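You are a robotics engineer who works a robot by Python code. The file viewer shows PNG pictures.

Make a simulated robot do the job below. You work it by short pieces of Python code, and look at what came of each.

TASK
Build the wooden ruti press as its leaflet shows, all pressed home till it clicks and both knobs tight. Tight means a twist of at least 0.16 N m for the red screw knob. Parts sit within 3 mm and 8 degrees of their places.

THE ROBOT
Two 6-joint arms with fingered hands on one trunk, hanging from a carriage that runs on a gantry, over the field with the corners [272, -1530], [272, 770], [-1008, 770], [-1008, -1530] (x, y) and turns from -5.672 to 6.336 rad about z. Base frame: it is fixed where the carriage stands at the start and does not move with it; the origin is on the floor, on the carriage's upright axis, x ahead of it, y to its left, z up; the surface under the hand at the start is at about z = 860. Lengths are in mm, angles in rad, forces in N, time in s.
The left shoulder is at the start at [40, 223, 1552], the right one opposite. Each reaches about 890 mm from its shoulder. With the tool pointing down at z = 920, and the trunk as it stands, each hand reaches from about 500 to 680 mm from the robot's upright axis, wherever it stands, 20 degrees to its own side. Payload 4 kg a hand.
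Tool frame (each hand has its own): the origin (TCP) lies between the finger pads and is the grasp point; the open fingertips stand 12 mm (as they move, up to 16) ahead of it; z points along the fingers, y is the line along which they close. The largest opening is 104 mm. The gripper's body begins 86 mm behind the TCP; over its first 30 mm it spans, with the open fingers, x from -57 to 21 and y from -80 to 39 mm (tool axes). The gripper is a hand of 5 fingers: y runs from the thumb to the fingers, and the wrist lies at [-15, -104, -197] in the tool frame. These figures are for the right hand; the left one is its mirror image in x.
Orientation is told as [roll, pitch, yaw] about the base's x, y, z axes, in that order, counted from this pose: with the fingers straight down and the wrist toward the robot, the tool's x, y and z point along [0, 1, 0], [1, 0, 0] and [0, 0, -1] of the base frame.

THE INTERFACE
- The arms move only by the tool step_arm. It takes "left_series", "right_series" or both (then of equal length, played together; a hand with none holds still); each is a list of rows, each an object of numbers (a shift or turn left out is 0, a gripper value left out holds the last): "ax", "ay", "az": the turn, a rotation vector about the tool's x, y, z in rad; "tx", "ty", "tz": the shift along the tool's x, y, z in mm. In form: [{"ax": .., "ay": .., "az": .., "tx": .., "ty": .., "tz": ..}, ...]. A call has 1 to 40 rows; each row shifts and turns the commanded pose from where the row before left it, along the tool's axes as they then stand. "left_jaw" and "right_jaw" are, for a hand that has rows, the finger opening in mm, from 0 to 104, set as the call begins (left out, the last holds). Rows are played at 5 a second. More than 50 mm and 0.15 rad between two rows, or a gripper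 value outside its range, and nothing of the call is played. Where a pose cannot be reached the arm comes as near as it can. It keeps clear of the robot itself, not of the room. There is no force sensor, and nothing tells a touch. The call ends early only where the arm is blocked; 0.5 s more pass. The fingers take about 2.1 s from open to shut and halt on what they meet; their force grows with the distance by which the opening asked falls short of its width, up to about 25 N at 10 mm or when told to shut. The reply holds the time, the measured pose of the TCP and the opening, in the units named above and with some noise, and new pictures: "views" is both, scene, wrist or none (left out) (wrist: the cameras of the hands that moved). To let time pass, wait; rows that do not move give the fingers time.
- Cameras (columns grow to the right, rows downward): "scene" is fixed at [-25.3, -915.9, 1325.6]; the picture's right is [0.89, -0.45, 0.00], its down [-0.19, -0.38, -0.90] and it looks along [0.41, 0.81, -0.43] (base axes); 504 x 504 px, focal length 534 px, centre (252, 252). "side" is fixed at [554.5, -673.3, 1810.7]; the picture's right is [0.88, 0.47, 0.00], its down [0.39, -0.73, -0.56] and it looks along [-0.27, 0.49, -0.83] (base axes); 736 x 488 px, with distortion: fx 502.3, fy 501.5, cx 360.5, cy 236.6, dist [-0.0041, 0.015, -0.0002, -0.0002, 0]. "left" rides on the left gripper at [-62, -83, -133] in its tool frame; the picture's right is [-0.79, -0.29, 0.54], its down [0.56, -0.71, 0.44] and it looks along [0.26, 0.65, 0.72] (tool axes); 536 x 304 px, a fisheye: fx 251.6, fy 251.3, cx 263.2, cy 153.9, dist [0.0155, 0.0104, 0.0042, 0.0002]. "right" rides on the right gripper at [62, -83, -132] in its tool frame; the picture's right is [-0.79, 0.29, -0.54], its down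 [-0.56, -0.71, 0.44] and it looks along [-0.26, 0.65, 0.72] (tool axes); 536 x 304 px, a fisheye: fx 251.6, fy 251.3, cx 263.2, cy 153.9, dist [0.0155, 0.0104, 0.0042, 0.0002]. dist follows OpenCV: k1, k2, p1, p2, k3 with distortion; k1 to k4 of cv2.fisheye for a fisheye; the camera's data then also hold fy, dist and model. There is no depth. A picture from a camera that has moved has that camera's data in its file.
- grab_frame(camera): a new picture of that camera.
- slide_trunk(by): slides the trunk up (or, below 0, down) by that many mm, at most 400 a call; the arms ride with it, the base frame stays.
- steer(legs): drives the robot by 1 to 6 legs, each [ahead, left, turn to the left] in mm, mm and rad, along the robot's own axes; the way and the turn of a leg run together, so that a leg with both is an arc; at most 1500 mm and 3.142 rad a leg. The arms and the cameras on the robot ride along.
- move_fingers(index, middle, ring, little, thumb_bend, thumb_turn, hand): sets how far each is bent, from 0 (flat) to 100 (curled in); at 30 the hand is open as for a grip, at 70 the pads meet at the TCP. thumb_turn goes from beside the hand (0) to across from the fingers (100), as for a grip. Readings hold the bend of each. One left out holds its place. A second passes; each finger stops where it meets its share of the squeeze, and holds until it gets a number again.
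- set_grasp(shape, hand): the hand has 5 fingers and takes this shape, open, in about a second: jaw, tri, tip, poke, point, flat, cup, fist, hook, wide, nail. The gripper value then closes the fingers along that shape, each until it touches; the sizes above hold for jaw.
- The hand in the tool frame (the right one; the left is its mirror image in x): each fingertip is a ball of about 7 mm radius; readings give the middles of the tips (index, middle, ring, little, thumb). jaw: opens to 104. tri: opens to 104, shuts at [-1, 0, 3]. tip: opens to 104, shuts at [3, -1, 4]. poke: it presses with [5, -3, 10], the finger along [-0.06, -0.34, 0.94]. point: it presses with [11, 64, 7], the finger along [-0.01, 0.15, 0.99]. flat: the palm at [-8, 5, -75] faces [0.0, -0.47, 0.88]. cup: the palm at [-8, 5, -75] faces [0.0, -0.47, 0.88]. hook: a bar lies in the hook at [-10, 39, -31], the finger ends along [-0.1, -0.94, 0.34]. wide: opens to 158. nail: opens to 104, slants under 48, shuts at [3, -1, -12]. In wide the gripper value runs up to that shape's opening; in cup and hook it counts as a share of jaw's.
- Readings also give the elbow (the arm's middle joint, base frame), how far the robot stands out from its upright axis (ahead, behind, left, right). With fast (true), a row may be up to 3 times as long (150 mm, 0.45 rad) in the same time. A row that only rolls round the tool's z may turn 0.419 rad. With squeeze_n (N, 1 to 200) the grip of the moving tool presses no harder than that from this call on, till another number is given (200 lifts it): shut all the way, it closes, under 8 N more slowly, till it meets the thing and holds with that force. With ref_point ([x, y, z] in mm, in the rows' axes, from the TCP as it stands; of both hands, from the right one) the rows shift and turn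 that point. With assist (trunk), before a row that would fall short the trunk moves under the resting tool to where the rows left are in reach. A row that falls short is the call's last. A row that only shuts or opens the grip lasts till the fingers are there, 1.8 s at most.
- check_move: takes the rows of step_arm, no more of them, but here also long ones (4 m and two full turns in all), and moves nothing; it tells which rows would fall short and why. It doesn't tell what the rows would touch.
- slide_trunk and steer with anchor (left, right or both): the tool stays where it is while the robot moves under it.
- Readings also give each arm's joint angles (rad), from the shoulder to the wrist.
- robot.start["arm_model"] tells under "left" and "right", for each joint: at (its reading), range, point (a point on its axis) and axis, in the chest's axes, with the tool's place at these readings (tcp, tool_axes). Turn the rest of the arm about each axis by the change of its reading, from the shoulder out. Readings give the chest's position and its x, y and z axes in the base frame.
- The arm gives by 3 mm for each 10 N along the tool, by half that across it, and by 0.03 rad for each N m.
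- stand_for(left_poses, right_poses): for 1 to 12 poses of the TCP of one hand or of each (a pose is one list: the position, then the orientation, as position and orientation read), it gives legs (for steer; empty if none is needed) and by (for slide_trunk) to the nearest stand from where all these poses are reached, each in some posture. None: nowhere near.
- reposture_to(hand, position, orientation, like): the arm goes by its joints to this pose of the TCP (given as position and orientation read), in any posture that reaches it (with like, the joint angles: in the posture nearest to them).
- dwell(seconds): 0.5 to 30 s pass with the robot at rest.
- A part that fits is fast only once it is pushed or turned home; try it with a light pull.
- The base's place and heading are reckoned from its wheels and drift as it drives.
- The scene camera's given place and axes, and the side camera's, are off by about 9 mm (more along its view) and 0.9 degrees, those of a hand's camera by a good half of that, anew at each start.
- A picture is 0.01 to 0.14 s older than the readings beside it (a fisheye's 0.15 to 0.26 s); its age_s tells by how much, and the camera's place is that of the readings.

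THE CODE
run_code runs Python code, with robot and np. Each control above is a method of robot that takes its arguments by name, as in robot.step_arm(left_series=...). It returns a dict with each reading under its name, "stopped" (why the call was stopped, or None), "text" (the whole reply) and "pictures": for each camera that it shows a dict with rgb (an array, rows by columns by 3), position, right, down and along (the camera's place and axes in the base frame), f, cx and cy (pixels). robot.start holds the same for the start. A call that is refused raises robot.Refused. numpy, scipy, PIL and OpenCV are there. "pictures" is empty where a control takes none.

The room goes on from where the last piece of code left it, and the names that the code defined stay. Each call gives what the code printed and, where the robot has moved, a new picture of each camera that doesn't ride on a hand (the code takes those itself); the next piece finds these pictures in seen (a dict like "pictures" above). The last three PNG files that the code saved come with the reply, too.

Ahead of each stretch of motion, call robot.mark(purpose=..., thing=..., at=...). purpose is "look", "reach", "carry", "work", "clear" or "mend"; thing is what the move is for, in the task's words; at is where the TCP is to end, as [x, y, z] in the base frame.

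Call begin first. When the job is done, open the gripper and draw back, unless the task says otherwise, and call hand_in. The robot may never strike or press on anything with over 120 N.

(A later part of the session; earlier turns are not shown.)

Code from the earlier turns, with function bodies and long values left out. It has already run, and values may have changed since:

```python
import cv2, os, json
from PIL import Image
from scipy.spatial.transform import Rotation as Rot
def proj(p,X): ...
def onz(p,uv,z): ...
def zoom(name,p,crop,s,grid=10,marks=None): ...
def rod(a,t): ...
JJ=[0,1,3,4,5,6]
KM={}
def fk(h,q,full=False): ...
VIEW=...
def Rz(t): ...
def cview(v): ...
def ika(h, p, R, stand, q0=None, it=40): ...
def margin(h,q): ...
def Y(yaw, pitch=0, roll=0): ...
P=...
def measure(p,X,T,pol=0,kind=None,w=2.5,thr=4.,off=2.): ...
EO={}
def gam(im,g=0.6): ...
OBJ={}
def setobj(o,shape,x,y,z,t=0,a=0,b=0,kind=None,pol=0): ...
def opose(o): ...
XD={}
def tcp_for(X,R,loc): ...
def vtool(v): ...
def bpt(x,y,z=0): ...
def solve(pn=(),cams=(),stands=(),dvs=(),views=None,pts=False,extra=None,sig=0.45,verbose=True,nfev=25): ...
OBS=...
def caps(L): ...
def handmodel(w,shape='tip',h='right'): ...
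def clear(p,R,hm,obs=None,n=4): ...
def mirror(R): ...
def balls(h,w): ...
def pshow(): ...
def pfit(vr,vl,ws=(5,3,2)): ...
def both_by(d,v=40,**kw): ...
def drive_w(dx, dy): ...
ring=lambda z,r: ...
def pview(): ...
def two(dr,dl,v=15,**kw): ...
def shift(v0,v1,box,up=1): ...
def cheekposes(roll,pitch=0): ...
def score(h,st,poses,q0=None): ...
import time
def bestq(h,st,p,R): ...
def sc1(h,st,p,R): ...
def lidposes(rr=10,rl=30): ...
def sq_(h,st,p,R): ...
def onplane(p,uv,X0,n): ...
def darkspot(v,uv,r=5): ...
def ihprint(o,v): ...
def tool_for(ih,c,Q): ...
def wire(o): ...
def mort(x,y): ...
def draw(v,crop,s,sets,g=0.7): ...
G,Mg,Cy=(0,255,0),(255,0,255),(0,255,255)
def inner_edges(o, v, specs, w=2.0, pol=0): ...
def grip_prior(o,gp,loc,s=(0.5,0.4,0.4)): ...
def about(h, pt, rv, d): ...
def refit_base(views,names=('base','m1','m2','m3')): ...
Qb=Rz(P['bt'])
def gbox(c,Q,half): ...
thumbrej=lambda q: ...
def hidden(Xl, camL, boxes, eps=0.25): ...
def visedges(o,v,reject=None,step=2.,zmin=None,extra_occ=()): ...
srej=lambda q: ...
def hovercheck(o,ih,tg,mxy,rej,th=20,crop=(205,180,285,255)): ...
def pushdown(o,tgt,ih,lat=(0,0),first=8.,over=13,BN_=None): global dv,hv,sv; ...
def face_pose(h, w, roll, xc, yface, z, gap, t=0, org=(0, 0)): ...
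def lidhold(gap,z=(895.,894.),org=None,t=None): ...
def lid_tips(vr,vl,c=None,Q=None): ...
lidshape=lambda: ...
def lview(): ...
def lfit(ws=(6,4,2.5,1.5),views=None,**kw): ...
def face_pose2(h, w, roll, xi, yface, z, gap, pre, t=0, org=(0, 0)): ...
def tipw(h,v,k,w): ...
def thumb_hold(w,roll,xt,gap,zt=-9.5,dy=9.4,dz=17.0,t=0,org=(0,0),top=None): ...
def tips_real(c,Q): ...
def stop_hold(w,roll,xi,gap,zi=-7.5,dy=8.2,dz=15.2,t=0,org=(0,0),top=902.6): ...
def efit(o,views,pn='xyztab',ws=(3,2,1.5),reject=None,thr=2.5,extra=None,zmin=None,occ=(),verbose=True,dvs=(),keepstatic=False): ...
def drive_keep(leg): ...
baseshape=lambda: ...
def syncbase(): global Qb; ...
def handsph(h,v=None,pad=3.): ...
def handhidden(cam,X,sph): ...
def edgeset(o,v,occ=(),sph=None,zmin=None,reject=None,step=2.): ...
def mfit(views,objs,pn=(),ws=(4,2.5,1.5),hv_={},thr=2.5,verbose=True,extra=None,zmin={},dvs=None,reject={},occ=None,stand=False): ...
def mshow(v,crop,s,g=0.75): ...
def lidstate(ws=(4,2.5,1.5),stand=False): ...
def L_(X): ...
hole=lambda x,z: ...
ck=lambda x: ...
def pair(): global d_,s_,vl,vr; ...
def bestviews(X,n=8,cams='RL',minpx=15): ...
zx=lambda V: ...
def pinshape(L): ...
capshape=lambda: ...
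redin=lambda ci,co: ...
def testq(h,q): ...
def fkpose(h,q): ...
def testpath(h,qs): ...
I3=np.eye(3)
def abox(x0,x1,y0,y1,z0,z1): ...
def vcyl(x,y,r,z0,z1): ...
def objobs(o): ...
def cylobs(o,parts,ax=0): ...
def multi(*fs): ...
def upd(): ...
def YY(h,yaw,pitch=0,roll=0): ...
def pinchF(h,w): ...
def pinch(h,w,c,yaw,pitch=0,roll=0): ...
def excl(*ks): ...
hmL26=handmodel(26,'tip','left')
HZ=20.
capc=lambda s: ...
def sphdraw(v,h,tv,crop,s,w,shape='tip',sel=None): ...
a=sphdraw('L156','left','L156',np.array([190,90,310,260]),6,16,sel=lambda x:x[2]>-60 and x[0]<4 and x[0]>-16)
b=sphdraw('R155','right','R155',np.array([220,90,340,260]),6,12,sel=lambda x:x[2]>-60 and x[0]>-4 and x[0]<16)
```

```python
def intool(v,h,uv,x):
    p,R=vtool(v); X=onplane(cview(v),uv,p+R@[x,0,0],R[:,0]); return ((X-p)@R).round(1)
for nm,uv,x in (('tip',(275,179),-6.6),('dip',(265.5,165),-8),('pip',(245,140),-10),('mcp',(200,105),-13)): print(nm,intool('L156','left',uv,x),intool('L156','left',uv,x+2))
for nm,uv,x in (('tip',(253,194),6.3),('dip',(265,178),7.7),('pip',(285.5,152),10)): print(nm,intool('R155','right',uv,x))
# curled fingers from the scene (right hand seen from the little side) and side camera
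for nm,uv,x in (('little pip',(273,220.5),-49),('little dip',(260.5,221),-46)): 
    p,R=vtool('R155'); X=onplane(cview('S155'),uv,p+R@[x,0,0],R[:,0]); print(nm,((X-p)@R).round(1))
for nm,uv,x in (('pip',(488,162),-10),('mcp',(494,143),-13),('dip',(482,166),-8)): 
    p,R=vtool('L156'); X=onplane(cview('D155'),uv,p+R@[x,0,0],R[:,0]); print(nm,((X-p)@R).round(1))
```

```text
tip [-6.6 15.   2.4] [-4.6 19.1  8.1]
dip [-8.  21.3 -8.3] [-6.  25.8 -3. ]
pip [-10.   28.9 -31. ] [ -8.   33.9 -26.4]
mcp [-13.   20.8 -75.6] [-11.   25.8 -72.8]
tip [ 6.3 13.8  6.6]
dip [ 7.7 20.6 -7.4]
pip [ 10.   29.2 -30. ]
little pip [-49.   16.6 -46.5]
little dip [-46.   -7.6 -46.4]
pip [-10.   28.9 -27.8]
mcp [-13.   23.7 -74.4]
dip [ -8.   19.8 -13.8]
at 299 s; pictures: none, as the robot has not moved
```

```python
handmodel_old=handmodel
def handmodel(w,shape='tip',h='right'):
    y=w/2+7; L=[]; k=np.clip((y-14)/45,-0.2,1)
    def fing(x0,x1,dz=0,dy=0):
        tip=(x0+(x1-x0)*(k+0.16)*0.6,y,4.6+dz); dip=(tip[0]+(x1-tip[0])*0.2,y+7.5-10*k,-8-5*k+dz); pip=(tip[0]+(x1-tip[0])*0.5,31+18*k+dy,-30-7*k+dz)
        return [(tip,dip,7.2,8),(dip,pip,8,9),(pip,(x1,23+dy,-75),9,11)]
    def curl(x,dz,dy): return [((x,22+dy,-75),(x,21+dy,-29+dz),10.5,9),((x,21+dy,-29+dz),(x+2,-4+dy,-28+dz),9,8),((x+2,-4+dy,-28+dz),(x+3,-4+dy,-47+dz),8,7.2)]
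    L+=fing(6,13.5)
    L+=curl(-10,0,0) if shape=='tip' else fing(-10,-10,0.5,1)
    L+=(fing(-26,-32,-4,0)+fing(-45,-55,-18,-6)) if shape=='jaw' else curl(-30,-5,-2)+curl(-48,-16,-5)
    k=np.clip((y-7)/52,0,1); L+=[((0.5,-y-1,3.8),(1,-y-11+9*k,-20),7.8,9),((1,-y-11+9*k,-20),(4,-33-22*k,-50),9,11),((4,-33-22*k,-50),(5,-33,-90),12,16)]
    for x in (6,-17,-42): L.append(((x,22,-78),(x*0.8-3,-48,-125),15,20))
    L+=[((-15,-55,-132),(-15,-104,-197),42,52),((62,-86,-137),(66,-96,-148),22,22),((62,-90,-145),(0,-85,-165),8,8)]
    X,Rr=caps(L)
    if h=='left': X[:,0]*=-1
    return X,Rr
hmL26=handmodel(26,'tip','left'); hmL18=handmodel(17,'tip','left')
for roll in (-42,-45,-48,-52):
    for yaw in (-105,-98,-90):
        p,R=pinch('left',17,[576.1,137.6,859.3+8.8],yaw,0,roll); print(roll,yaw,clear(p,R,hmL26,excl('cap2'),4))
for roll in (38,42,45,48):
    for tw in (-25,-15,-5):
        o,F=pinchF('left',17); R=rod(Qb[:,0],np.radians(tw))@YY('left',-90+0.65,0,roll)@F.T
        print('place',roll,tw,clear(capc(0)-R@o,R,hmL18,None,4),clear(capc(0)-R@o,R,hmL26,None,3),clear(capc(14)-R@o,R,hmL26,['leaf']),(capc(0)-R@o+R@[15,-104,-197]).round())
```

```text
-42 -105 {'table': 0.4, 'leaf': 2.8, 'mat2': 5.1, 'lid': 12.5}
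-42 -98 {'table': 0.4, 'leaf': 5.2, 'mat2': 5.6, 'lid': 10.4}
-42 -90 {'table': 0.4, 'mat2': 6.5, 'leaf': 7.9, 'lid': 12.0}
-45 -105 {'table': 0.3, 'leaf': 2.7, 'mat2': 4.6, 'lid': 10.3}
-45 -98 {'table': 0.3, 'leaf': 5.2, 'mat2': 5.2, 'lid': 7.3}
-45 -90 {'table': 0.3, 'mat2': 6.3, 'lid': 7.9, 'leaf': 7.9}
-48 -105 {'table': 0.2, 'leaf': 2.7, 'mat2': 4.1, 'lid': 8.8}
-48 -98 {'table': 0.2, 'mat2': 4.8, 'lid': 4.8, 'rails': 5.1}
-48 -90 {'table': 0.2, 'lid': 3.7, 'mat2': 5.9, 'rails': 6.5}
-52 -105 {'table': 0.2, 'leaf': 2.6, 'mat2': 3.3, 'lid': 6.8}
-52 -98 {'rails': -4.1, 'table': 0.2, 'lid': 1.5, 'mat2': 4.1}
-52 -90 {'lid': -1.2, 'rails': -0.9, 'table': 0.2, 'k1': 2.3}
place 38 -25 {'k1': 0.9, 'base': 5.8, 'lid': 7.2, 'mat2': 28.2} {'k1': 0.2, 'lid': 3.9, 'base': 4.4} {'leaf': 24.4} [ 591.  315. 1005.]
place 38 -15 {'k1': 0.9, 'lid': 3.6, 'base': 8.6, 'mat2': 30.5} {'k1': 0.2, 'lid': 0.8, 'base': 7.9} {'leaf': 29.8} [ 591.  295. 1032.]
place 38 -5 {'lid': -0.1, 'k1': 0.9, 'base': 11.4, 'mat2': 33.1} {'lid': -3.1, 'k1': 0.2, 'base': 11.5} {'leaf': 34.6} [ 591.  271. 1056.]
place 42 -25 {'k1': 1.0, 'base': 5.8, 'lid': 6.9, 'leaf': 24.9} {'k1': 0.2, 'lid': 3.8, 'base': 4.4} {'leaf': 13.6} [602. 311. 997.]
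place 42 -15 {'k1': 1.0, 'lid': 3.3, 'base': 8.6, 'leaf': 29.6} {'k1': 0.3, 'lid': 0.6, 'base': 8.0} {'leaf': 18.2} [ 602.  293. 1024.]
place 42 -5 {'lid': -0.5, 'k1': 1.0, 'base': 11.5, 'cap2': 33.1} {'lid': -3.3, 'k1': 0.3, 'base': 11.6} {'leaf': 21.7} [ 602.  271. 1047.]
place 45 -25 {'k1': 1.0, 'base': 5.8, 'lid': 6.7, 'leaf': 16.5} {'k1': 0.3, 'lid': 3.7, 'base': 4.5} {'leaf': 5.6} [609. 308. 990.]
place 45 -15 {'k1': 1.0, 'lid': 3.0, 'base': 8.6, 'leaf': 20.7} {'k1': 0.3, 'lid': 0.5, 'base': 8.0} {'leaf': 9.5} [ 610.  291. 1017.]
place 45 -5 {'lid': -0.8, 'k1': 1.0, 'base': 11.5, 'leaf': 23.5} {'lid': -3.4, 'k1': 0.4, 'base': 11.6} {'leaf': 12.2} [ 610.  270. 1040.]
place 48 -25 {'k1': 1.0, 'base': 5.8, 'lid': 6.5, 'leaf': 8.2} {'k1': 0.4, 'lid': 3.6, 'base': 4.5} {'leaf': -2.5} [617. 305. 984.]
place 48 -15 {'k1': 1.0, 'lid': 2.7, 'base': 8.6, 'leaf': 11.9} {'lid': 0.1, 'k1': 0.4, 'base': 8.0} {'leaf': 0.9} [ 617.  289. 1010.]
place 48 -5 {'lid': -1.0, 'k1': 1.0, 'base': 11.5, 'leaf': 13.9} {'lid': -3.7, 'k1': 0.4, 'base': 11.7} {'leaf': 2.8} [ 617.  269. 1033.]
at 299 s; pictures: none, as the robot has not moved
```

```python
ims=[]
names=['R3','R4','R41','R77','R78','R79','R80','R81','R82','R83','R84','R85','R86','R87','R88','R89','R90','R91','R92','R93']
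for v in names:
    im=cview(v)['rgb'].copy(); im=cv2.resize(gam(im,0.75),(402,228)); cv2.putText(im,v,(5,20),0,0.6,(255,255,0),2); ims.append(im)
Image.fromarray(np.vstack([np.hstack(ims[i:i+4]) for i in range(0,20,4)])).save('a.png')
```

```text
at 299 s; pictures: a.png
```

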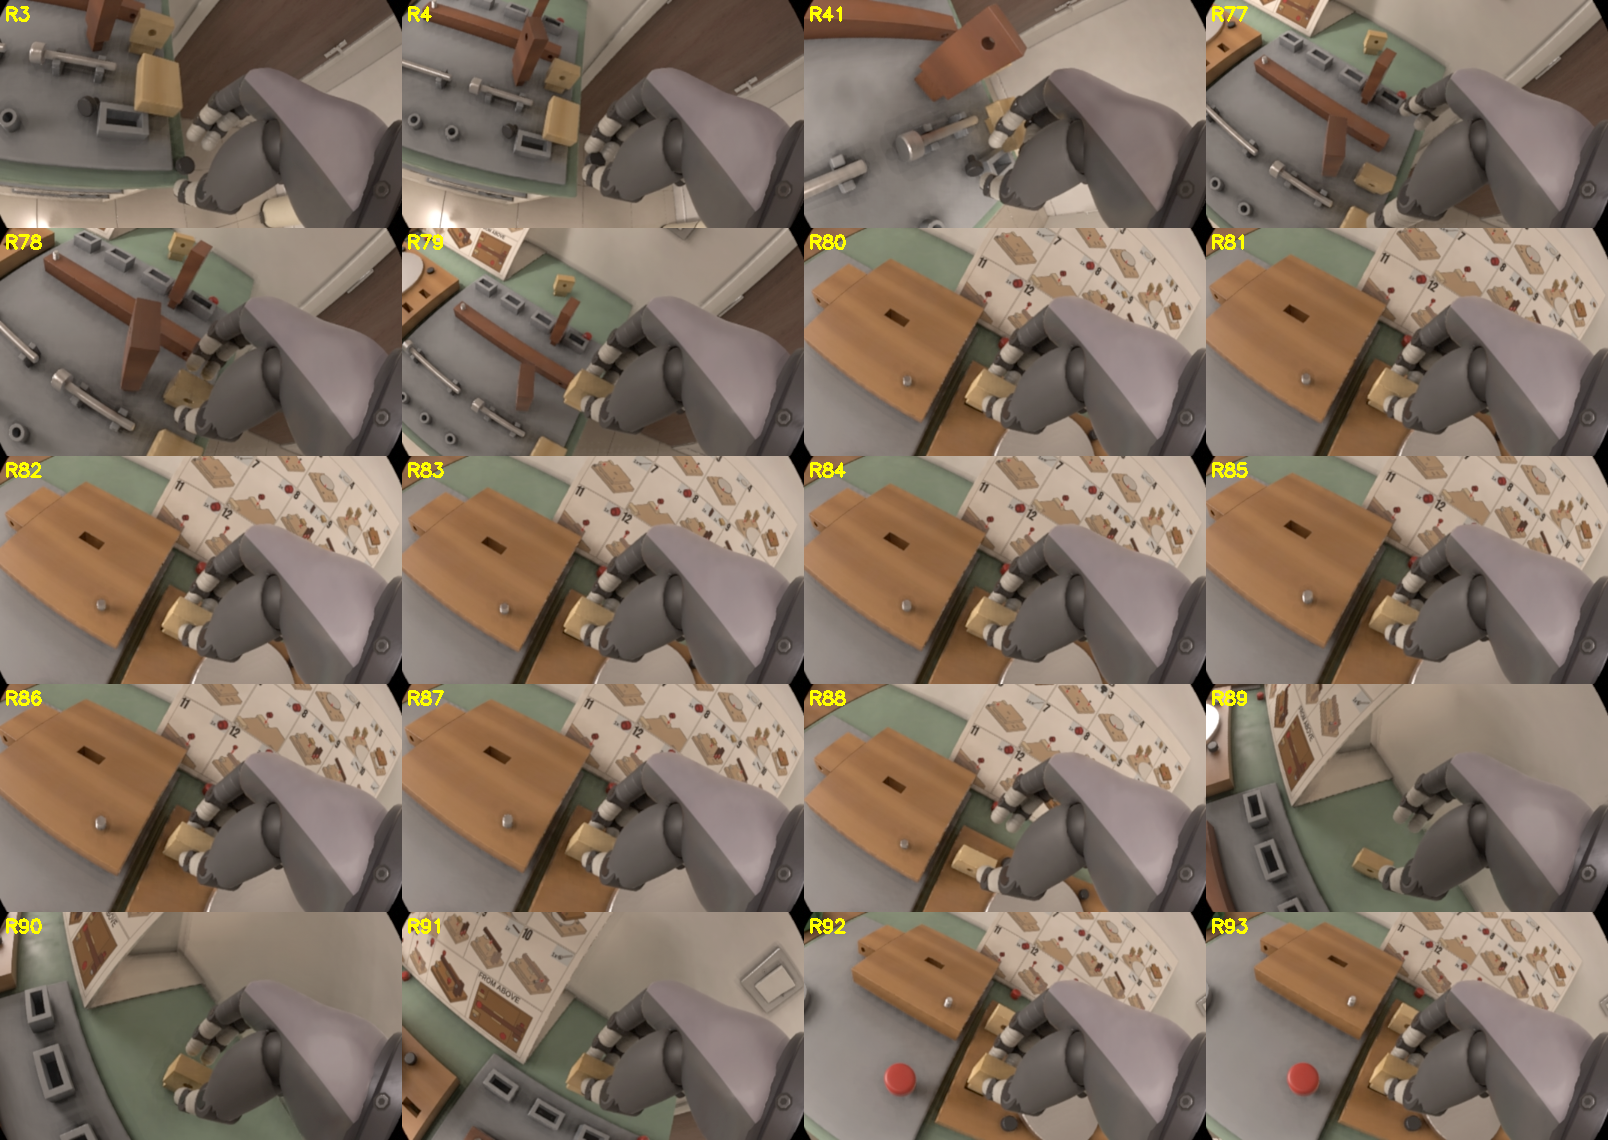

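```python
ims=[draw('R78',(210,175,290,255),8,[],g=0.6),draw('R3',(170,0,250,80),8,[],g=0.6),draw('R41',(190,10,310,130),16/3,[],g=0.6) if False else draw('R4',(180,65,260,145),8,[],g=0.6)]
ims2=[draw('R90',(210,175,290,255),8,[],g=0.6),draw('R92',(220,100,300,180),8,[],g=0.6),draw('R97',(200,130,280,210),8,[],g=0.6)]
Image.fromarray(np.vstack([np.hstack(ims),np.hstack(ims2)])).save('a.png')
ims=[]
for v in ['R94','R95','R96','R97','L98','R99','L100','L102','L104','L110','L120','R121']:
    if v in VIEW:
        im=cview(v)['rgb'].copy(); im=cv2.resize(gam(im,0.75),(402,228)); cv2.putText(im,v,(5,20),0,0.6,(255,255,0),2); ims.append(im)
ims+=[0*ims[0]]*(-len(ims)%4)
Image.fromarray(np.vstack([np.hstack(ims[i:i+4]) for i in range(0,len(ims),4)])).save('b.png')
```

```text
at 299 s; pictures: a.png, b.png
```

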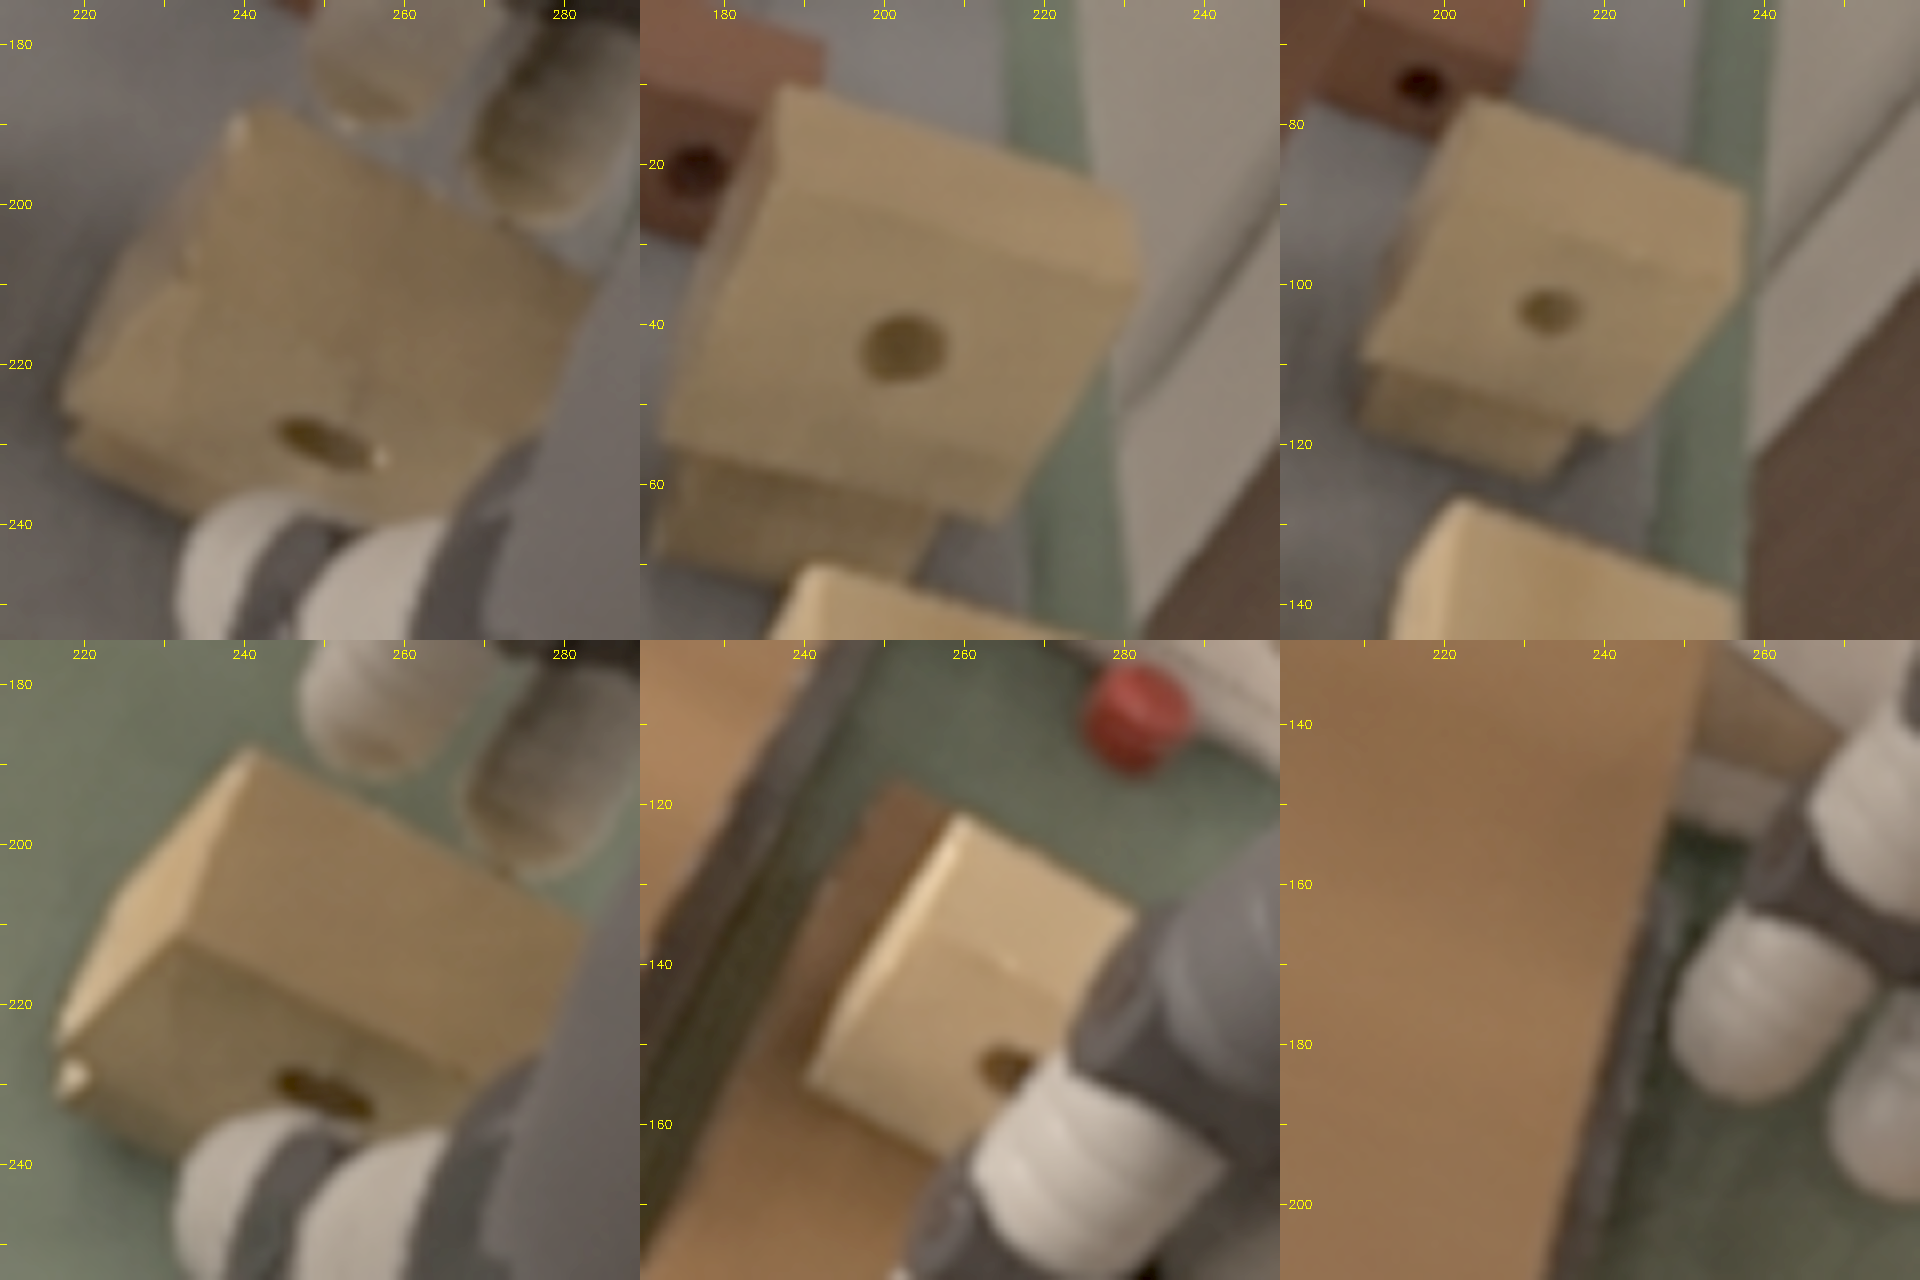

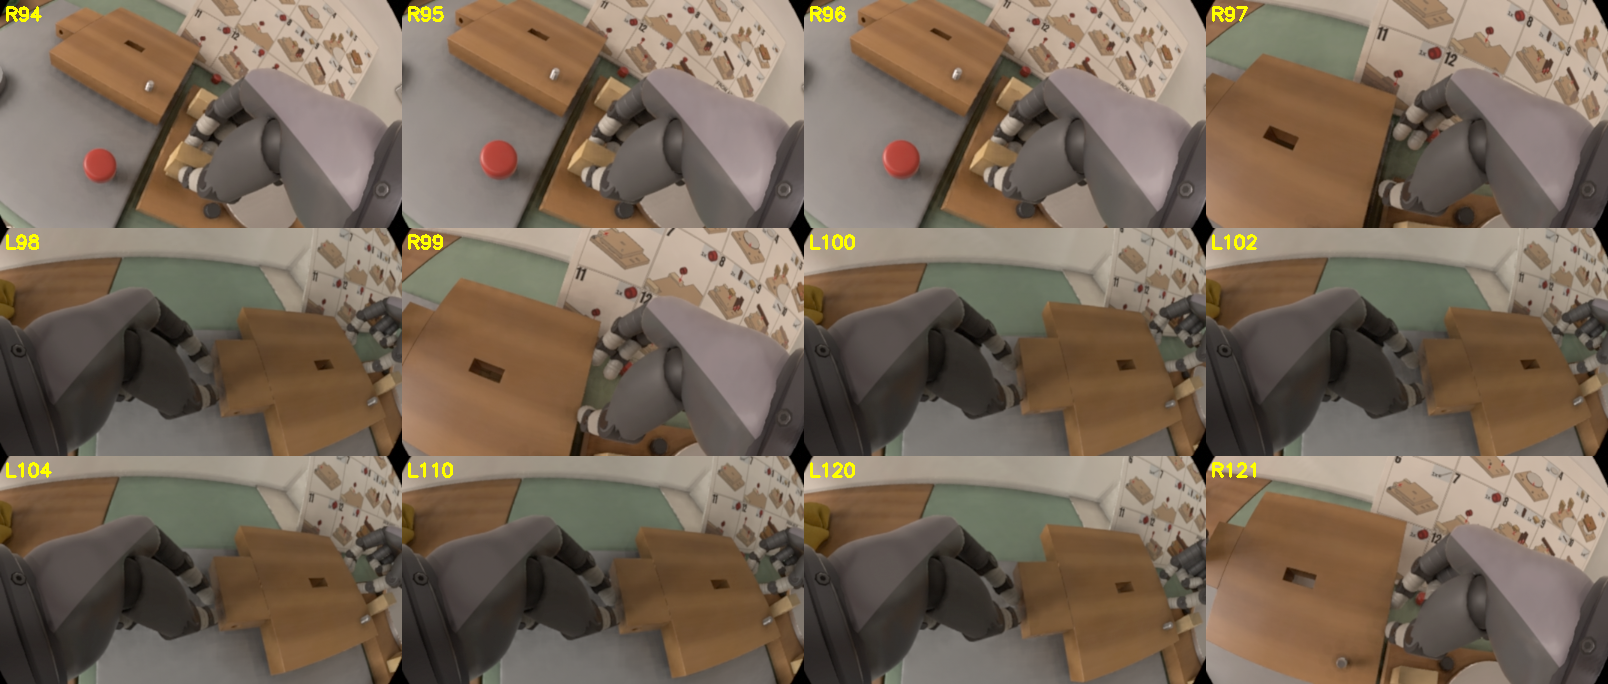

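```python
def holefit(o,views,xl,y0,z0,r0=4.5,ws=(3,2,1.5),name='a.png',show=True):
    P.update(hy_=y0,hz_=z0,hr_=r0); a=np.linspace(0,2*np.pi,28,endpoint=False)
    def fn():
        c,Q=opose(o); return np.c_[np.full(28,xl),P['hy_']+P['hr_']*np.cos(a),P['hz_']+P['hr_']*np.sin(a)]@Q.T+c,np.c_[0*a,-np.sin(a),np.cos(a)]@Q.T
    XD['hole']=(fn,0,None); keep={v:EO.get(v,[]) for v in views}
    for w in ws:
        for v in views:
            ok,e,n=measure(cview(v),*fn(),0,None,w,3.); EO[v]=[('hole',np.where(ok)[0],e[ok],n[ok])]
        solve(['hy_','hz_','hr_'],views=views,verbose=w==ws[-1])
    for v in views: EO[v]=keep[v]
    ims=[]
    for v in views:
        u=proj(cview(v),fn()[0]).mean(0); cr=(int(u[0])-30,int(u[1])-30,int(u[0])+30,int(u[1])+30); ims.append(draw(v,cr,7,[(fn()[0],G),(wire(o),Mg)],g=0.6))
    return np.hstack(ims)
# cheek at its first place
setobj('kt',OBJ['k1'][0],396,-427,887.3,0.0)
p=cview('R3'); A_=[onz(p,np.array(u,float),923.3) for u in ((186.5,22.5),(232,35),(187,10.5),(230,24.5))]; print(np.round(A_,1))
A_=np.array([np.ravel(a)[:3] for a in A_]); d=(A_[0]-A_[1])+(A_[2]-A_[3]); setobj('kt',OBJ['k1'][0],*A_.mean(0)[:2],887.3,np.arctan2(d[1],d[0])-np.pi/2)
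rows=[]
for v in ['R3','R4']:
    efit('kt',[v],'xyzt',ws=(3,2,1.5),thr=1.5); rows.append(holefit('kt',[v],-P['kw'],0,20))
for v in ['R92','R95','R94']:
    setobj('Lt',lidshape,P['lx'],P['ly'],P['lz'],P['lt']); efit('Lt',[v],'xyzt',ws=(3,2,1.5),thr=1.5); rows.append(holefit('Lt',[v],-P['tw'],115,-11))
rows+=[0*rows[0]]
Image.fromarray(np.vstack([np.hstack(rows[:3]),np.hstack(rows[3:])])).save('a.png')
```

```text
[[ 378.1 -405.4  923.3]
 [ 381.7 -443.8  923.3]
 [ 395.3 -404.7  923.3]
 [ 396.6 -443.   923.3]]
n 141 med px 0.19 kt.x=392.9(0.36) kt.y=-425.7(0.11) kt.z=884.7(0.25) kt.t=0.0372(0.006)
{'R3': 137} {}
n 31 med px 0.09 hy_=-0.0503(0.11) hz_=20.0(0.12) hr_=4.54(0.083)
n 99 med px 0.21 kt.x=393.0(0.57) kt.y=-424.0(0.2) kt.z=885.9(0.59) kt.t=0.0447(0.0079)
{'R4': 95} {}
n 31 med px 0.10 hy_=0.3(0.15) hz_=19.9(0.18) hr_=4.24(0.12)
n 126 med px 0.14 Lt.x=516.8(0.26) Lt.y=299.6(0.34) Lt.z=897.0(0.33) Lt.t=0.0027(0.0013)
{'R92': 122} {}
n 19 med px 0.26 hy_=116.2(0.52) hz_=-9.38(0.34) hr_=5.19(0.24)
n 140 med px 0.46 Lt.x=508.4(0.22) Lt.y=288.0(0.24) Lt.z=903.2(0.24) Lt.t=-0.01(0.0014)
{'R95': 136} {}
n 19 med px 0.17 hy_=114.0(0.47) hz_=-13.2(0.21) hr_=3.82(0.19)
Traceback (most recent call last):
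  File "code217", line 23, in <module>
    setobj('Lt',lidshape,P['lx'],P['ly'],P['lz'],P['lt']); efit('Lt',[v],'xyzt',ws=(3,2,1.5),thr=1.5); rows.append(holefit('Lt',[v],-P['tw'],115,-11))
                                                                                                                   ~~~~~~~^^^^^^^^^^^^^^^^^^^^^^^^^^^
  File "code217", line 13, in holefit
    u=proj(cview(v),fn()[0]).mean(0); cr=(int(u[0])-30,int(u[1])-30,int(u[0])+30,int(u[1])+30); ims.append(draw(v,cr,7,[(fn()[0],G),(wire(o),Mg)],g=0.6))
                                                                                                           ~~~~^^^^^^^^^^^^^^^^^^^^^^^^^^^^^^^^^^^^^^^^^
  File "code133", line 9, in draw
    p=cview(v); im=gam(zoom(None,p,crop,s,grid=10),g)
                       ~~~~^^^^^^^^^^^^^^^^^^^^^^^
  File "code3", line 53, in zoom
    im=cv2.resize(np.ascontiguousarray(img[y0:y1,x0:x1]),None,fx=s,fy=s,interpolation=cv2.INTER_CUBIC)
cv2.error: OpenCV(4.12.0) /io/opencv/modules/imgproc/src/resize.cpp:4208: error: (-215:Assertion failed) !ssize.empty() in function 'resize'
at 299 s; pictures: none, as the robot has not moved
```

```python
P['Lh']=24.; upd(); HZ=20.
def q1min(q0): return np.interp(q0,[0.3,0.6,0.85],[-0.19,-0.30,-0.385])
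def armpts(h,q,st):
    p,R,ax,pt=fk(h,q,True); Q=Rz(st[2]); o=np.array([st[0],st[1],st[3]]); sh,el,wr=pt[1]@Q.T+o,pt[2]@Q.T+o,pt[4]@Q.T+o; f0=pt[3]@Q.T+o
    X=np.vstack([np.linspace(sh,el,8),np.linspace(el,f0,3),np.linspace(f0,wr,8)]); return X,np.r_[np.linspace(62,55,8),np.full(3,55.),np.linspace(48,45,8)]
def qscore(h,q):
    return min(q[1]-q1min(q[0]),(q[3]-0.3)/2,(2.4-q[3])/2,margin(h,q)/1.5,(abs(q[5])-0.2)/2)
SEED={'right':np.array([0.3,0,0,1.3,0.3,-0.8,0.]),'left':np.array([0.3,0,0,1.3,0.3,-0.8,0.])}
def chain(h,st,poses,q0=None,it=25):
    q=SEED[h] if q0 is None else q0; out=[]
    for p,R in poses:
        q,e=ika(h,p,R,st,q,it*(2 if not out else 1)); out.append((q,e))
    return out
FAR=['leaf','wall','shelf','table','box','lid']
def evalst(st,PS,pairs=(),verbose=False,q0s={}):
    s=1e9; A={}
    for h,ps in PS.items():
        A[h]=[]
        for i,((p,R),(q,e)) in enumerate(zip(ps,chain(h,st,ps,q0s.get(h)))):
            X,Rr=armpts(h,q,st); d=min((OBS[k](X)-Rr).min() for k in FAR); A[h].append((X,Rr))
            si=min(qscore(h,q)-max(e-1,0)/100,(d-5)/150); s=min(s,si)
            if verbose: print(h,i,'e%.0f s%.2f d%.0f'%(e,si,d),q[JJ].round(2))
    for i,j in pairs:
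        (X,a),(Z,b)=A['right'][i],A['left'][j]; d=(np.linalg.norm(X[:,None]-Z[None],axis=2)-a[:,None]-b[None]).min(); s=min(s,(d-20)/150)
        if verbose: print('pair',i,j,'%.0f'%d)
    return s
bt_=np.degrees(P['bt']); ax_=Qb[:,0]
def pinR(pitch=0): return YY('right',90+bt_,pitch,0)
def shaftpose(sh,pitch=0): R=pinR(pitch); return tcp_for(bpt(sh+36,115,HZ),R,[-2,-0.5,4.3]),R
def headpose(sh,pitch=0,roll=-25,yaw=0): return pinch('right',19,bpt(sh-8.8,115,HZ),90+bt_+yaw,pitch,roll)
def cappose(s,roll=43,tw=-22):
    o,F=pinchF('left',17); R=rod(ax_,np.radians(tw))@YY('left',-90+bt_,0,roll)@F.T; return capc(s)-R@o,R
cap2pose=pinch('left',17,[576.1,137.6,859.3+8.8],-97,0,-47)
PS={'right':[shaftpose(-190),shaftpose(-108),headpose(-108),headpose(-54)],'left':[cappose(0,10,-10),cap2pose,cappose(60,0,-10),cappose(0)]}
from scipy.optimize import minimize
t0=time.time(); res=[]
for th in (-0.9,-0.6,-0.3,0,0.3):
    for chz in (1450,1620):
        x0=np.array([400-450*np.cos(th),146-450*np.sin(th),th,chz])
        f=lambda z:-evalst((min(z[0]*100,265),z[1]*100,z[2]/3,min(z[3]*100,1622)),PS,[(3,0),(3,1),(3,3)])
        z0=x0/[100,100,1/3,100]; o=minimize(f,z0,method='Nelder-Mead',options=dict(maxfev=70,initial_simplex=np.vstack([z0,z0+np.diag([1,1,0.5,-0.7])])))
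        res.append((round(-o.fun,3),(o.x*[100,100,1/3,100]).round(2).tolist())); print(res[-1],round(time.time()-t0))
```

```text
(np.float64(-0.02), [117.96, 553.18, -1.01, 1482.94]) 5
(np.float64(-0.228), [163.39, 489.56, -0.89, 1579.83]) 11
(np.float64(-0.112), [95.01, 366.12, -0.53, 1531.16]) 18
(np.float64(-0.109), [109.93, 376.69, -0.57, 1538.29]) 27
(np.float64(-0.2), [-15.28, 291.38, -0.22, 1440.84]) 32
(np.float64(-0.195), [9.29, 356.89, -0.47, 1514.55]) 37
(np.float64(-0.195), [-15.02, 279.99, -0.21, 1441.48]) 43
(np.float64(-0.125), [95.17, 342.68, -0.47, 1528.08]) 49
(np.float64(-0.195), [25.02, 303.7, -0.3, 1439.2]) 61
(np.float64(-0.403), [239.7, 162.86, -0.06, 1691.62]) 74
at 299 s; pictures: none, as the robot has not moved
```

```python
for st in [(118,553,-1.01,1483),(95,366,-0.53,1531)]:
    print(st); evalst(st,PS,[(3,0),(3,1),(3,3)],True)
```

```text
(118, 553, -1.01, 1483)
right 0 e0 s-0.02 d153 [ 0.44 -0.26  1.01  0.19 -1.96 -2.39]
right 1 e0 s0.02 d145 [ 0.74 -0.33  0.46  0.22 -1.68 -2.34]
right 2 e0 s0.06 d160 [ 0.33 -0.14  1.21  0.68 -1.81 -2.41]
right 3 e0 s0.03 d135 [ 0.45 -0.21  1.01  0.62 -1.71 -2.42]
left 0 e0 s-0.02 d146 [ 0.15 -0.21  1.38  0.31 -0.85 -0.46]
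left 1 e0 s0.03 d90 [ 0.25 -0.11  0.7  -2.24 -0.26  1.31]
left 2 e0 s0.03 d126 [ 0.19 -0.16  1.32  0.22 -0.74 -0.47]
left 3 e0 s0.22 d39 [ 0.39  0.07  0.89  1.35 -1.04 -0.83]
pair 3 0 180
pair 3 1 199
pair 3 3 280
(95, 366, -0.53, 1531)
right 0 e0 s-0.05 d153 [-0.17 -0.24  1.66  0.31 -1.83 -2.08]
right 1 e0 s-0.11 d145 [ 0.04 -0.3   1.42  0.27 -1.77 -2.04]
right 2 e0 s0.08 d161 [-0.3  -0.11  1.77  0.74 -1.46 -2.19]
right 3 e0 s0.01 d135 [-0.17 -0.18  1.65  0.67 -1.46 -2.18]
left 0 e0 s-0.10 d146 [ 0.08 -0.29  1.32  0.5  -1.03 -0.99]
left 1 e0 s-0.11 d90 [ 0.11 -0.3   1.02  0.91 -0.16 -2.24]
left 2 e0 s-0.06 d126 [ 0.14 -0.25  1.26  0.49 -0.9  -1.06]
left 3 e12 s0.07 d59 [ 0.43 -0.06  0.71  1.17 -1.31 -1.08]
pair 3 0 169
pair 3 1 156
pair 3 3 271
at 299 s; pictures: none, as the robot has not moved
```

```python
def shaftpose(sh,pitch=-8): R=YY('right',-90+bt_,pitch,0); return tcp_for(bpt(sh+39,115,HZ),R,[0,-0.5,4.3]),R
def headpose(sh,roll=25,tw=-22,back=8.8):
    o,F=pinchF('right',19); R=rod(ax_,np.radians(tw))@YY('right',-90+bt_,0,roll)@F.T; return bpt(sh-back,115,HZ)-R@o,R
hmR8=handmodel(8,'tri'); hmR19=handmodel(19,'tip'); hmT19=handmodel(19,'tri')
print(shaftpose(-190)[1]@[15,-104,-197],headpose(-54)[1]@[-15,-104,-197],cappose(0)[1]@[15,-104,-197])
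for pitch in (0,-8,-15): print('shaft',pitch,clear(*shaftpose(-110,pitch),hmR8,excl('pin1')))
for roll in (0,15,25,35): print('head',roll,clear(*headpose(-54,roll),hmR19,excl('pin1')),clear(*headpose(-54,roll),hmT19,excl('pin1')))
PS={'right':[shaftpose(-190),shaftpose(-110),headpose(-110),headpose(-54)],'left':[cappose(0,25,-22),cappose(0)]}
PS2={'left':[cap2pose]}
for st in [(268,y,th,chz) for th in(-0.8,-1.0,-1.2,-1.4) for y in (450,520,600,680) for chz in (1480,1550,1620)]:
    s=evalst(st,PS,[(3,0),(3,1)])
    if s>-0.02: print(st,round(s,2),'cap pick',round(evalst(st,PS2),2))
```

```text
[ 13.508 130.568 180.609] [-79.494 167.057 124.991] [126.458 157.531  95.091]
shaft 0 {'lid': 0.4, 'k2': 1.0, 'base': 12.0, 'knobB': 36.4}
shaft -8 {'k2': 1.1, 'lid': 3.6, 'base': 11.1, 'knobB': 33.1}
shaft -15 {'k2': 1.4, 'lid': 6.1, 'base': 9.7, 'knobB': 29.2}
head 0 {'k2': -0.1, 'lid': 6.0, 'base': 6.1, 'knobB': 20.1} {'k2': -0.1, 'lid': 6.0, 'base': 6.1, 'knobB': 20.1}
head 15 {'k2': 0.9, 'lid': 5.8, 'base': 6.2, 'knobB': 20.1} {'k2': 0.9, 'lid': 5.8, 'base': 6.2, 'knobB': 20.1}
head 25 {'k2': 1.0, 'lid': 5.5, 'base': 6.2, 'knobB': 19.6} {'k2': 1.0, 'lid': 4.2, 'base': 6.2, 'knobB': 19.6}
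head 35 {'k2': 1.1, 'lid': 5.1, 'base': 6.3, 'knobB': 18.7} {'k2': 1.1, 'lid': 2.6, 'base': 6.3, 'knobB': 18.7}
at 299 s; pictures: none, as the robot has not moved
```

```python
for st in [(268,520,-1.2,1620),(268,600,-1.2,1520),(268,600,-1.0,1520)]:
    print(st); evalst(st,PS,[(3,0),(3,1)],True); evalst(st,PS2,[],True)
```

```text
(268, 520, -1.2, 1620)
right 0 e0 s-0.03 d188 [-0.27 -0.22  1.03 -1.69 -0.36  1.76]
right 1 e0 s-0.14 d171 [-0.15 -0.33  0.85 -1.86 -0.46  1.87]
right 2 e88 s-0.85 d138 [-0.26 -0.05  0.95 -2.84 -0.38  2.98]
right 3 e70 s-0.68 d132 [-0.17 -0.15  0.81 -2.84 -0.46  2.98]
left 0 e0 s0.13 d78 [ 0.03 -0.06  0.98  1.46 -0.5  -1.28]
left 1 e12 s0.08 d50 [ 0.2   0.03  0.68  1.74 -0.78 -1.33]
pair 3 0 193
pair 3 1 240
left 0 e30 s-0.24 d113 [ 0.13 -0.14  0.45 -2.56 -0.62  1.76]
(268, 600, -1.2, 1520)
right 0 e0 s-0.13 d153 [-0.21 -0.32  1.42 -0.91 -0.55  0.8 ]
right 1 e32 s-0.50 d157 [-0.12 -0.38  1.24 -1.2  -0.55  1.02]
right 2 e0 s-0.04 d133 [-0.28 -0.06  1.29 -2.21 -0.12  2.75]
right 3 e0 s-0.02 d127 [-0.22 -0.17  1.2  -2.24 -0.17  2.68]
left 0 e0 s-0.02 d37 [ 0.04 -0.21  1.3   0.78 -0.59 -0.65]
left 1 e0 s0.07 d16 [ 0.18 -0.06  1.06  1.27 -0.78 -0.79]
pair 3 0 173
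pair 3 1 222
left 0 e0 s-0.04 d55 [ 0.29 -0.23  0.43 -2.28 -0.62  1.43]
(268, 600, -1.0, 1520)
right 0 e0 s-0.00 d150 [-0.31 -0.19  1.53 -0.89 -0.64  1.01]
right 1 e0 s-0.13 d155 [-0.19 -0.32  1.37 -1.09 -0.65  1.11]
right 2 e0 s0.04 d133 [-0.38  0.01  1.34 -1.91 -0.27  2.63]
right 3 e0 s0.05 d130 [-0.3  -0.1   1.27 -1.94 -0.3   2.55]
left 0 e0 s-0.14 d48 [ 0.15 -0.33  1.11  0.77 -0.65 -0.82]
left 1 e0 s0.02 d21 [ 0.37 -0.19  0.76  1.22 -0.83 -0.95]
pair 3 0 167
pair 3 1 220
left 0 e1000 s-10.11 d149 [ 1.49 -0.38  0.05 -2.42 -1.99  2.36]
at 299 s; pictures: none, as the robot has not moved
```

```python
def brod(a,t):
    K=np.array([[0,-a[2],a[1]],[a[2],0,-a[0]],[-a[1],a[0],0]]); return I3+np.sin(t)[:,None,None]*K+(1-np.cos(t))[:,None,None]*(K@K)
def bfk(h,q):
    m=KM[h]; N=len(q); R=np.tile(I3,(N,1,1)); t=np.zeros((N,3)); axs=[]; pts=[]
    for k,j in enumerate(JJ):
        a=m['ax'][j]/np.linalg.norm(m['ax'][j]); axs.append(R@a); pts.append(R@m['pt'][j]+t); Rj=brod(a,q[:,k]-m['at'][j])
        t=t+(R@(m['pt'][j]-Rj@m['pt'][j])[...,None])[...,0]; R=R@Rj
    return R@m['tcp']+t,R@m['R'],np.stack(axs,1),np.stack(pts,1)
def bik(h,S,p,R,q0,it=25):
    m=KM[h]; Qs=brod(np.array([0,0,1.]),S[:,2]); o=S[:,[0,1,3]]; pl=((p-o)[:,None]@Qs)[:,0]; Rl=Qs.transpose(0,2,1)@R
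    q=np.array(np.broadcast_to(q0,(len(S),6)),float); lo,hi=m['rng'][JJ,0]+0.02,m['rng'][JJ,1]-0.02; E=np.full(len(S),1e3); act=np.arange(len(S))
    for i in range(it):
        pp,RR,ax,pt=bfk(h,q[act]); e=np.c_[pl[act]-pp,200*Rot.from_matrix(Rl[act]@RR.transpose(0,2,1)).as_rotvec()]; E[act]=np.linalg.norm(e,axis=1); k=E[act]>0.3
        if not k.any(): break
        J=np.concatenate([np.cross(ax,pp[:,None]-pt),200*ax],2)[k]; e=e[k]; act=act[k]
        dq=np.linalg.solve(J@J.transpose(0,2,1)+30*np.eye(6),(J@e[...,None]))[...,0]; dq*=np.minimum(1,0.5/np.abs(dq).max(1))[:,None]; q[act]=np.clip(q[act]+dq,lo,hi)
    return q,E
def bscore(h,S,q,E,far=('leaf','wall','shelf','box','table')):
    m=KM[h]; mg=np.minimum(q-m['rng'][JJ,0],m['rng'][JJ,1]-q).min(1)
    s=np.min([q[:,1]-q1min(q[:,0]),(q[:,2]-0.3)/2,(2.4-q[:,2])/2,mg/1.2,(np.abs(q[:,4])-0.15)/1.5],0)-np.maximum(E-1,0)/50
    pp,RR,ax,pt=bfk(h,q); Qs=brod(np.array([0,0,1.]),S[:,2]); Wp=pt@Qs.transpose(0,2,1)+S[:,None,[0,1,3]]
    w0=Wp[:,3]+(ax[:,3][:,None]@Qs.transpose(0,2,1))[:,0]*210
    X=np.stack([Wp[:,1],(Wp[:,1]+Wp[:,2])/2,Wp[:,2],Wp[:,3],(2*Wp[:,3]+w0)/3,(Wp[:,3]+2*w0)/3,w0],1); Rr=np.array([62,58,58,50,46,45,45.])
    d=np.min([(OBS[k](X.reshape(-1,3)).reshape(len(S),-1)-Rr).min(1) for k in far],0)
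    return np.minimum(s,(d-5)/150)
SEEDS=[[0.2,0,1.3,0.3,-0.9,0],[0.2,0,1.3,1.3,-0.9,-1.3],[0.2,0,1.3,-1.3,-0.9,1.3],[0.2,0,1.3,0.3,-1.4,-2.0],[0.2,0,1.3,-0.3,-1.4,2.0]]
def bbest(h,S,p,R,seeds=SEEDS):
    best=np.full(len(S),-99.); Qb_=np.zeros((len(S),6))
    Qs=brod(np.array([0,0,1.]),S[:,2]); sh=S[:,[0,1,3]]+Qs@KM[h]['pt'][1]; wr=p+R@[15 if h=='left' else -15,-104,-197]; d=np.linalg.norm(sh-wr,axis=1); todo=(d<690)&(d>250)
    for sd_ in seeds:
        i=np.where(todo)[0]
        if not len(i): break
        q,E=bik(h,S[i],p,R,sd_); s=bscore(h,S[i],q,E); s[q[:,4]>0]=np.minimum(s[q[:,4]>0],-0.5); k=s>best[i]; best[i[k]]=s[k]; Qb_[i[k]]=q[k]; todo[i[(E<1)&(q[:,4]<0)]]=False
    return best,Qb_
def grid(xs,ys,ts,zs): return np.array(np.meshgrid(xs,ys,ts,zs,indexing='ij'),float).reshape(4,-1).T
t0=time.time()
S0=grid(np.arange(-212,270,60),np.arange(-50,770,60),np.arange(-1.6,0.5,0.2),[1280,1370,1460,1540,1620]); print(len(S0))
sL,qL=bbest('left',S0,*cappose(0)); print((sL>0.05).sum(),time.time()-t0)
S1=S0[sL>0.05]; sL1=sL[sL>0.05]; qL1=qL[sL>0.05]
def headpose2(sh,side,roll,tw,back=8.8):
    o,F=pinchF('right',19); R=rod(ax_,np.radians(tw))@YY('right',side*90+bt_,0,roll)@F.T; return bpt(sh-back,115,HZ)-R@o,R
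for side,roll,tw in [(-1,0,-22),(-1,25,-22),(-1,40,-22),(-1,55,-22),(1,0,-12),(1,-25,-15),(1,-45,-20),(1,-60,-25)]:
    ps=headpose2(-54,side,roll,tw); s,q=bbest('right',S1,*ps); t=np.minimum(s,sL1); i=np.argsort(-t)[:3]
    print(side,roll,tw,clear(*ps,hmR19,excl('pin1'),3),(t>0.05).sum())
    for k in i: print('   ',S1[k].round(2),t[k].round(2),q[k].round(2),qL1[k].round(2))
print(time.time()-t0)
```

```text
6930
1206 3.3883745670318604
-1 0 -22 {'k2': -0.1, 'lid': 6.0, 'base': 6.1} 0
    [ 268.   490.    -1.2 1620. ] -0.14 [-0.12 -0.33  0.59 -2.38 -0.85  2.58] [ 0.27  0.06  0.44  1.87 -0.88 -1.52]
    [ 268.   610.    -1.2 1540. ] -0.15 [-0.08 -0.34  0.95 -2.   -0.62  2.09] [ 0.28 -0.05  0.85  1.4  -0.76 -0.95]
    [ 268.  430.   -1. 1620.] -0.15 [-0.27 -0.34  0.69 -2.28 -0.96  2.62] [ 0.19 -0.01  0.59  1.63 -0.94 -1.42]
-1 25 -22 {'k2': 1.0, 'lid': 5.5, 'base': 6.2} 0
    [ 268.   610.    -1.2 1540. ] 0.03 [-0.16 -0.14  1.1  -2.39 -0.19  2.87] [ 0.28 -0.05  0.85  1.4  -0.76 -0.95]
    [ 268.   550.    -1.2 1540. ] 0.01 [-0.31 -0.18  1.22 -2.54 -0.21  2.96] [ 0.07 -0.02  1.14  1.35 -0.79 -0.85]
    [ 268.  490.   -1. 1540.] -0.0 [-0.49 -0.19  1.31 -2.39 -0.38  2.92] [ 0.03 -0.11  1.17  1.22 -0.94 -0.9 ]
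-1 40 -22 {'k2': 1.1, 'lid': 4.8, 'base': 6.3} 0
    [ 268.   490.    -1.4 1620. ] 0.04 [-0.12 -0.15  0.79  2.61 -0.49 -2.14] [ 0.02  0.17  0.78  2.02 -0.77 -1.41]
    [ 268.   430.    -1.4 1620. ] 0.02 [-0.25 -0.17  0.87  2.63 -0.54 -2.19] [-0.15  0.2   0.94  2.07 -0.77 -1.42]
    [ 208.  730.   -1. 1370.] 0.02 [-0.04 -0.17  1.6  -0.36 -0.41  1.01] [ 0.71 -0.24  0.7   1.   -0.88 -0.58]
-1 55 -22 {'k2': 1.3, 'lid': 3.2, 'base': 6.3} 13
    [ 268.   550.    -1.2 1540. ] 0.14 [-0.24 -0.02  1.27  2.27 -0.36 -1.38] [ 0.07 -0.02  1.14  1.35 -0.79 -0.85]
    [ 268.   490.    -1.2 1540. ] 0.14 [-0.37 -0.05  1.33  2.37 -0.41 -1.53] [-0.1   0.02  1.32  1.38 -0.81 -0.83]
    [ 208.   610.    -1.2 1540. ] 0.12 [-0.01 -0.07  1.04  2.3  -0.34 -1.46] [ 0.42  0.06  0.63  1.56 -0.83 -1.08]
1 0 -12 {'k2': 1.7, 'lid': 3.0, 'base': 9.7} 3
    [  88.  670.   -1. 1370.] 0.09 [ 0.97 -0.28  0.48  0.25 -1.7  -2.14] [ 0.72 -0.01  0.71  1.18 -1.04 -0.64]
    [ 208.  730.   -1. 1370.] 0.06 [ 0.8  -0.08  0.85  0.32 -1.94 -2.26] [ 0.71 -0.24  0.7   1.   -0.88 -0.58]
    [ 148.  670.   -1. 1370.] 0.05 [ 0.73 -0.23  0.95  0.23 -1.94 -2.16] [ 0.55 -0.12  1.    1.02 -1.04 -0.49]
1 -25 -15 {'k2': 1.9, 'lid': 3.3, 'base': 8.6} 16
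    [ 208.   730.    -1.2 1370. ] 0.17 [ 0.8  -0.16  0.84  0.53 -1.8  -2.6 ] [ 0.49 -0.08  1.1   0.98 -0.91 -0.36]
    [  88.  670.   -1. 1370.] 0.12 [ 0.65 -0.2   1.11  0.5  -1.79 -2.38] [ 0.72 -0.01  0.71  1.18 -1.04 -0.64]
    [  88.   610.    -0.8 1370. ] 0.11 [ 0.35 -0.08  1.61  0.6  -1.88 -2.17] [ 0.7  -0.15  0.75  1.08 -1.14 -0.67]
1 -45 -20 {'k2': 1.9, 'lid': 3.5, 'base': 7.0} 41
    [  88.   610.    -0.8 1370. ] 0.18 [ 0.2   0.05  1.73  0.89 -1.66 -2.41] [ 0.7  -0.15  0.75  1.08 -1.14 -0.67]
    [  88.  730.   -1. 1280.] 0.17 [ 0.71 -0.03  1.23  0.87 -1.81 -2.52] [ 0.89 -0.08  0.69  1.06 -1.06 -0.47]
    [ 148.  670.   -1. 1370.] 0.16 [ 0.4   0.01  1.46  0.89 -1.76 -2.6 ] [ 0.55 -0.12  1.    1.02 -1.04 -0.49]
1 -60 -25 {'k2': 1.9, 'lid': 3.1, 'base': 5.5} 55
    [  28.   610.    -0.8 1280. ] 0.2 [ 0.3   0.01  1.8   0.99 -1.66 -2.49] [ 0.78 -0.09  0.89  1.06 -1.28 -0.47]
    [  88.  730.   -1. 1280.] 0.2 [ 0.64  0.05  1.26  1.08 -1.72 -2.76] [ 0.89 -0.08  0.69  1.06 -1.06 -0.47]
    [  88.   610.    -0.8 1370. ] 0.18 [ 0.14  0.14  1.71  1.12 -1.5  -2.68] [ 0.7  -0.15  0.75  1.08 -1.14 -0.67]
19.357680082321167
at 299 s; pictures: none, as the robot has not moved
```

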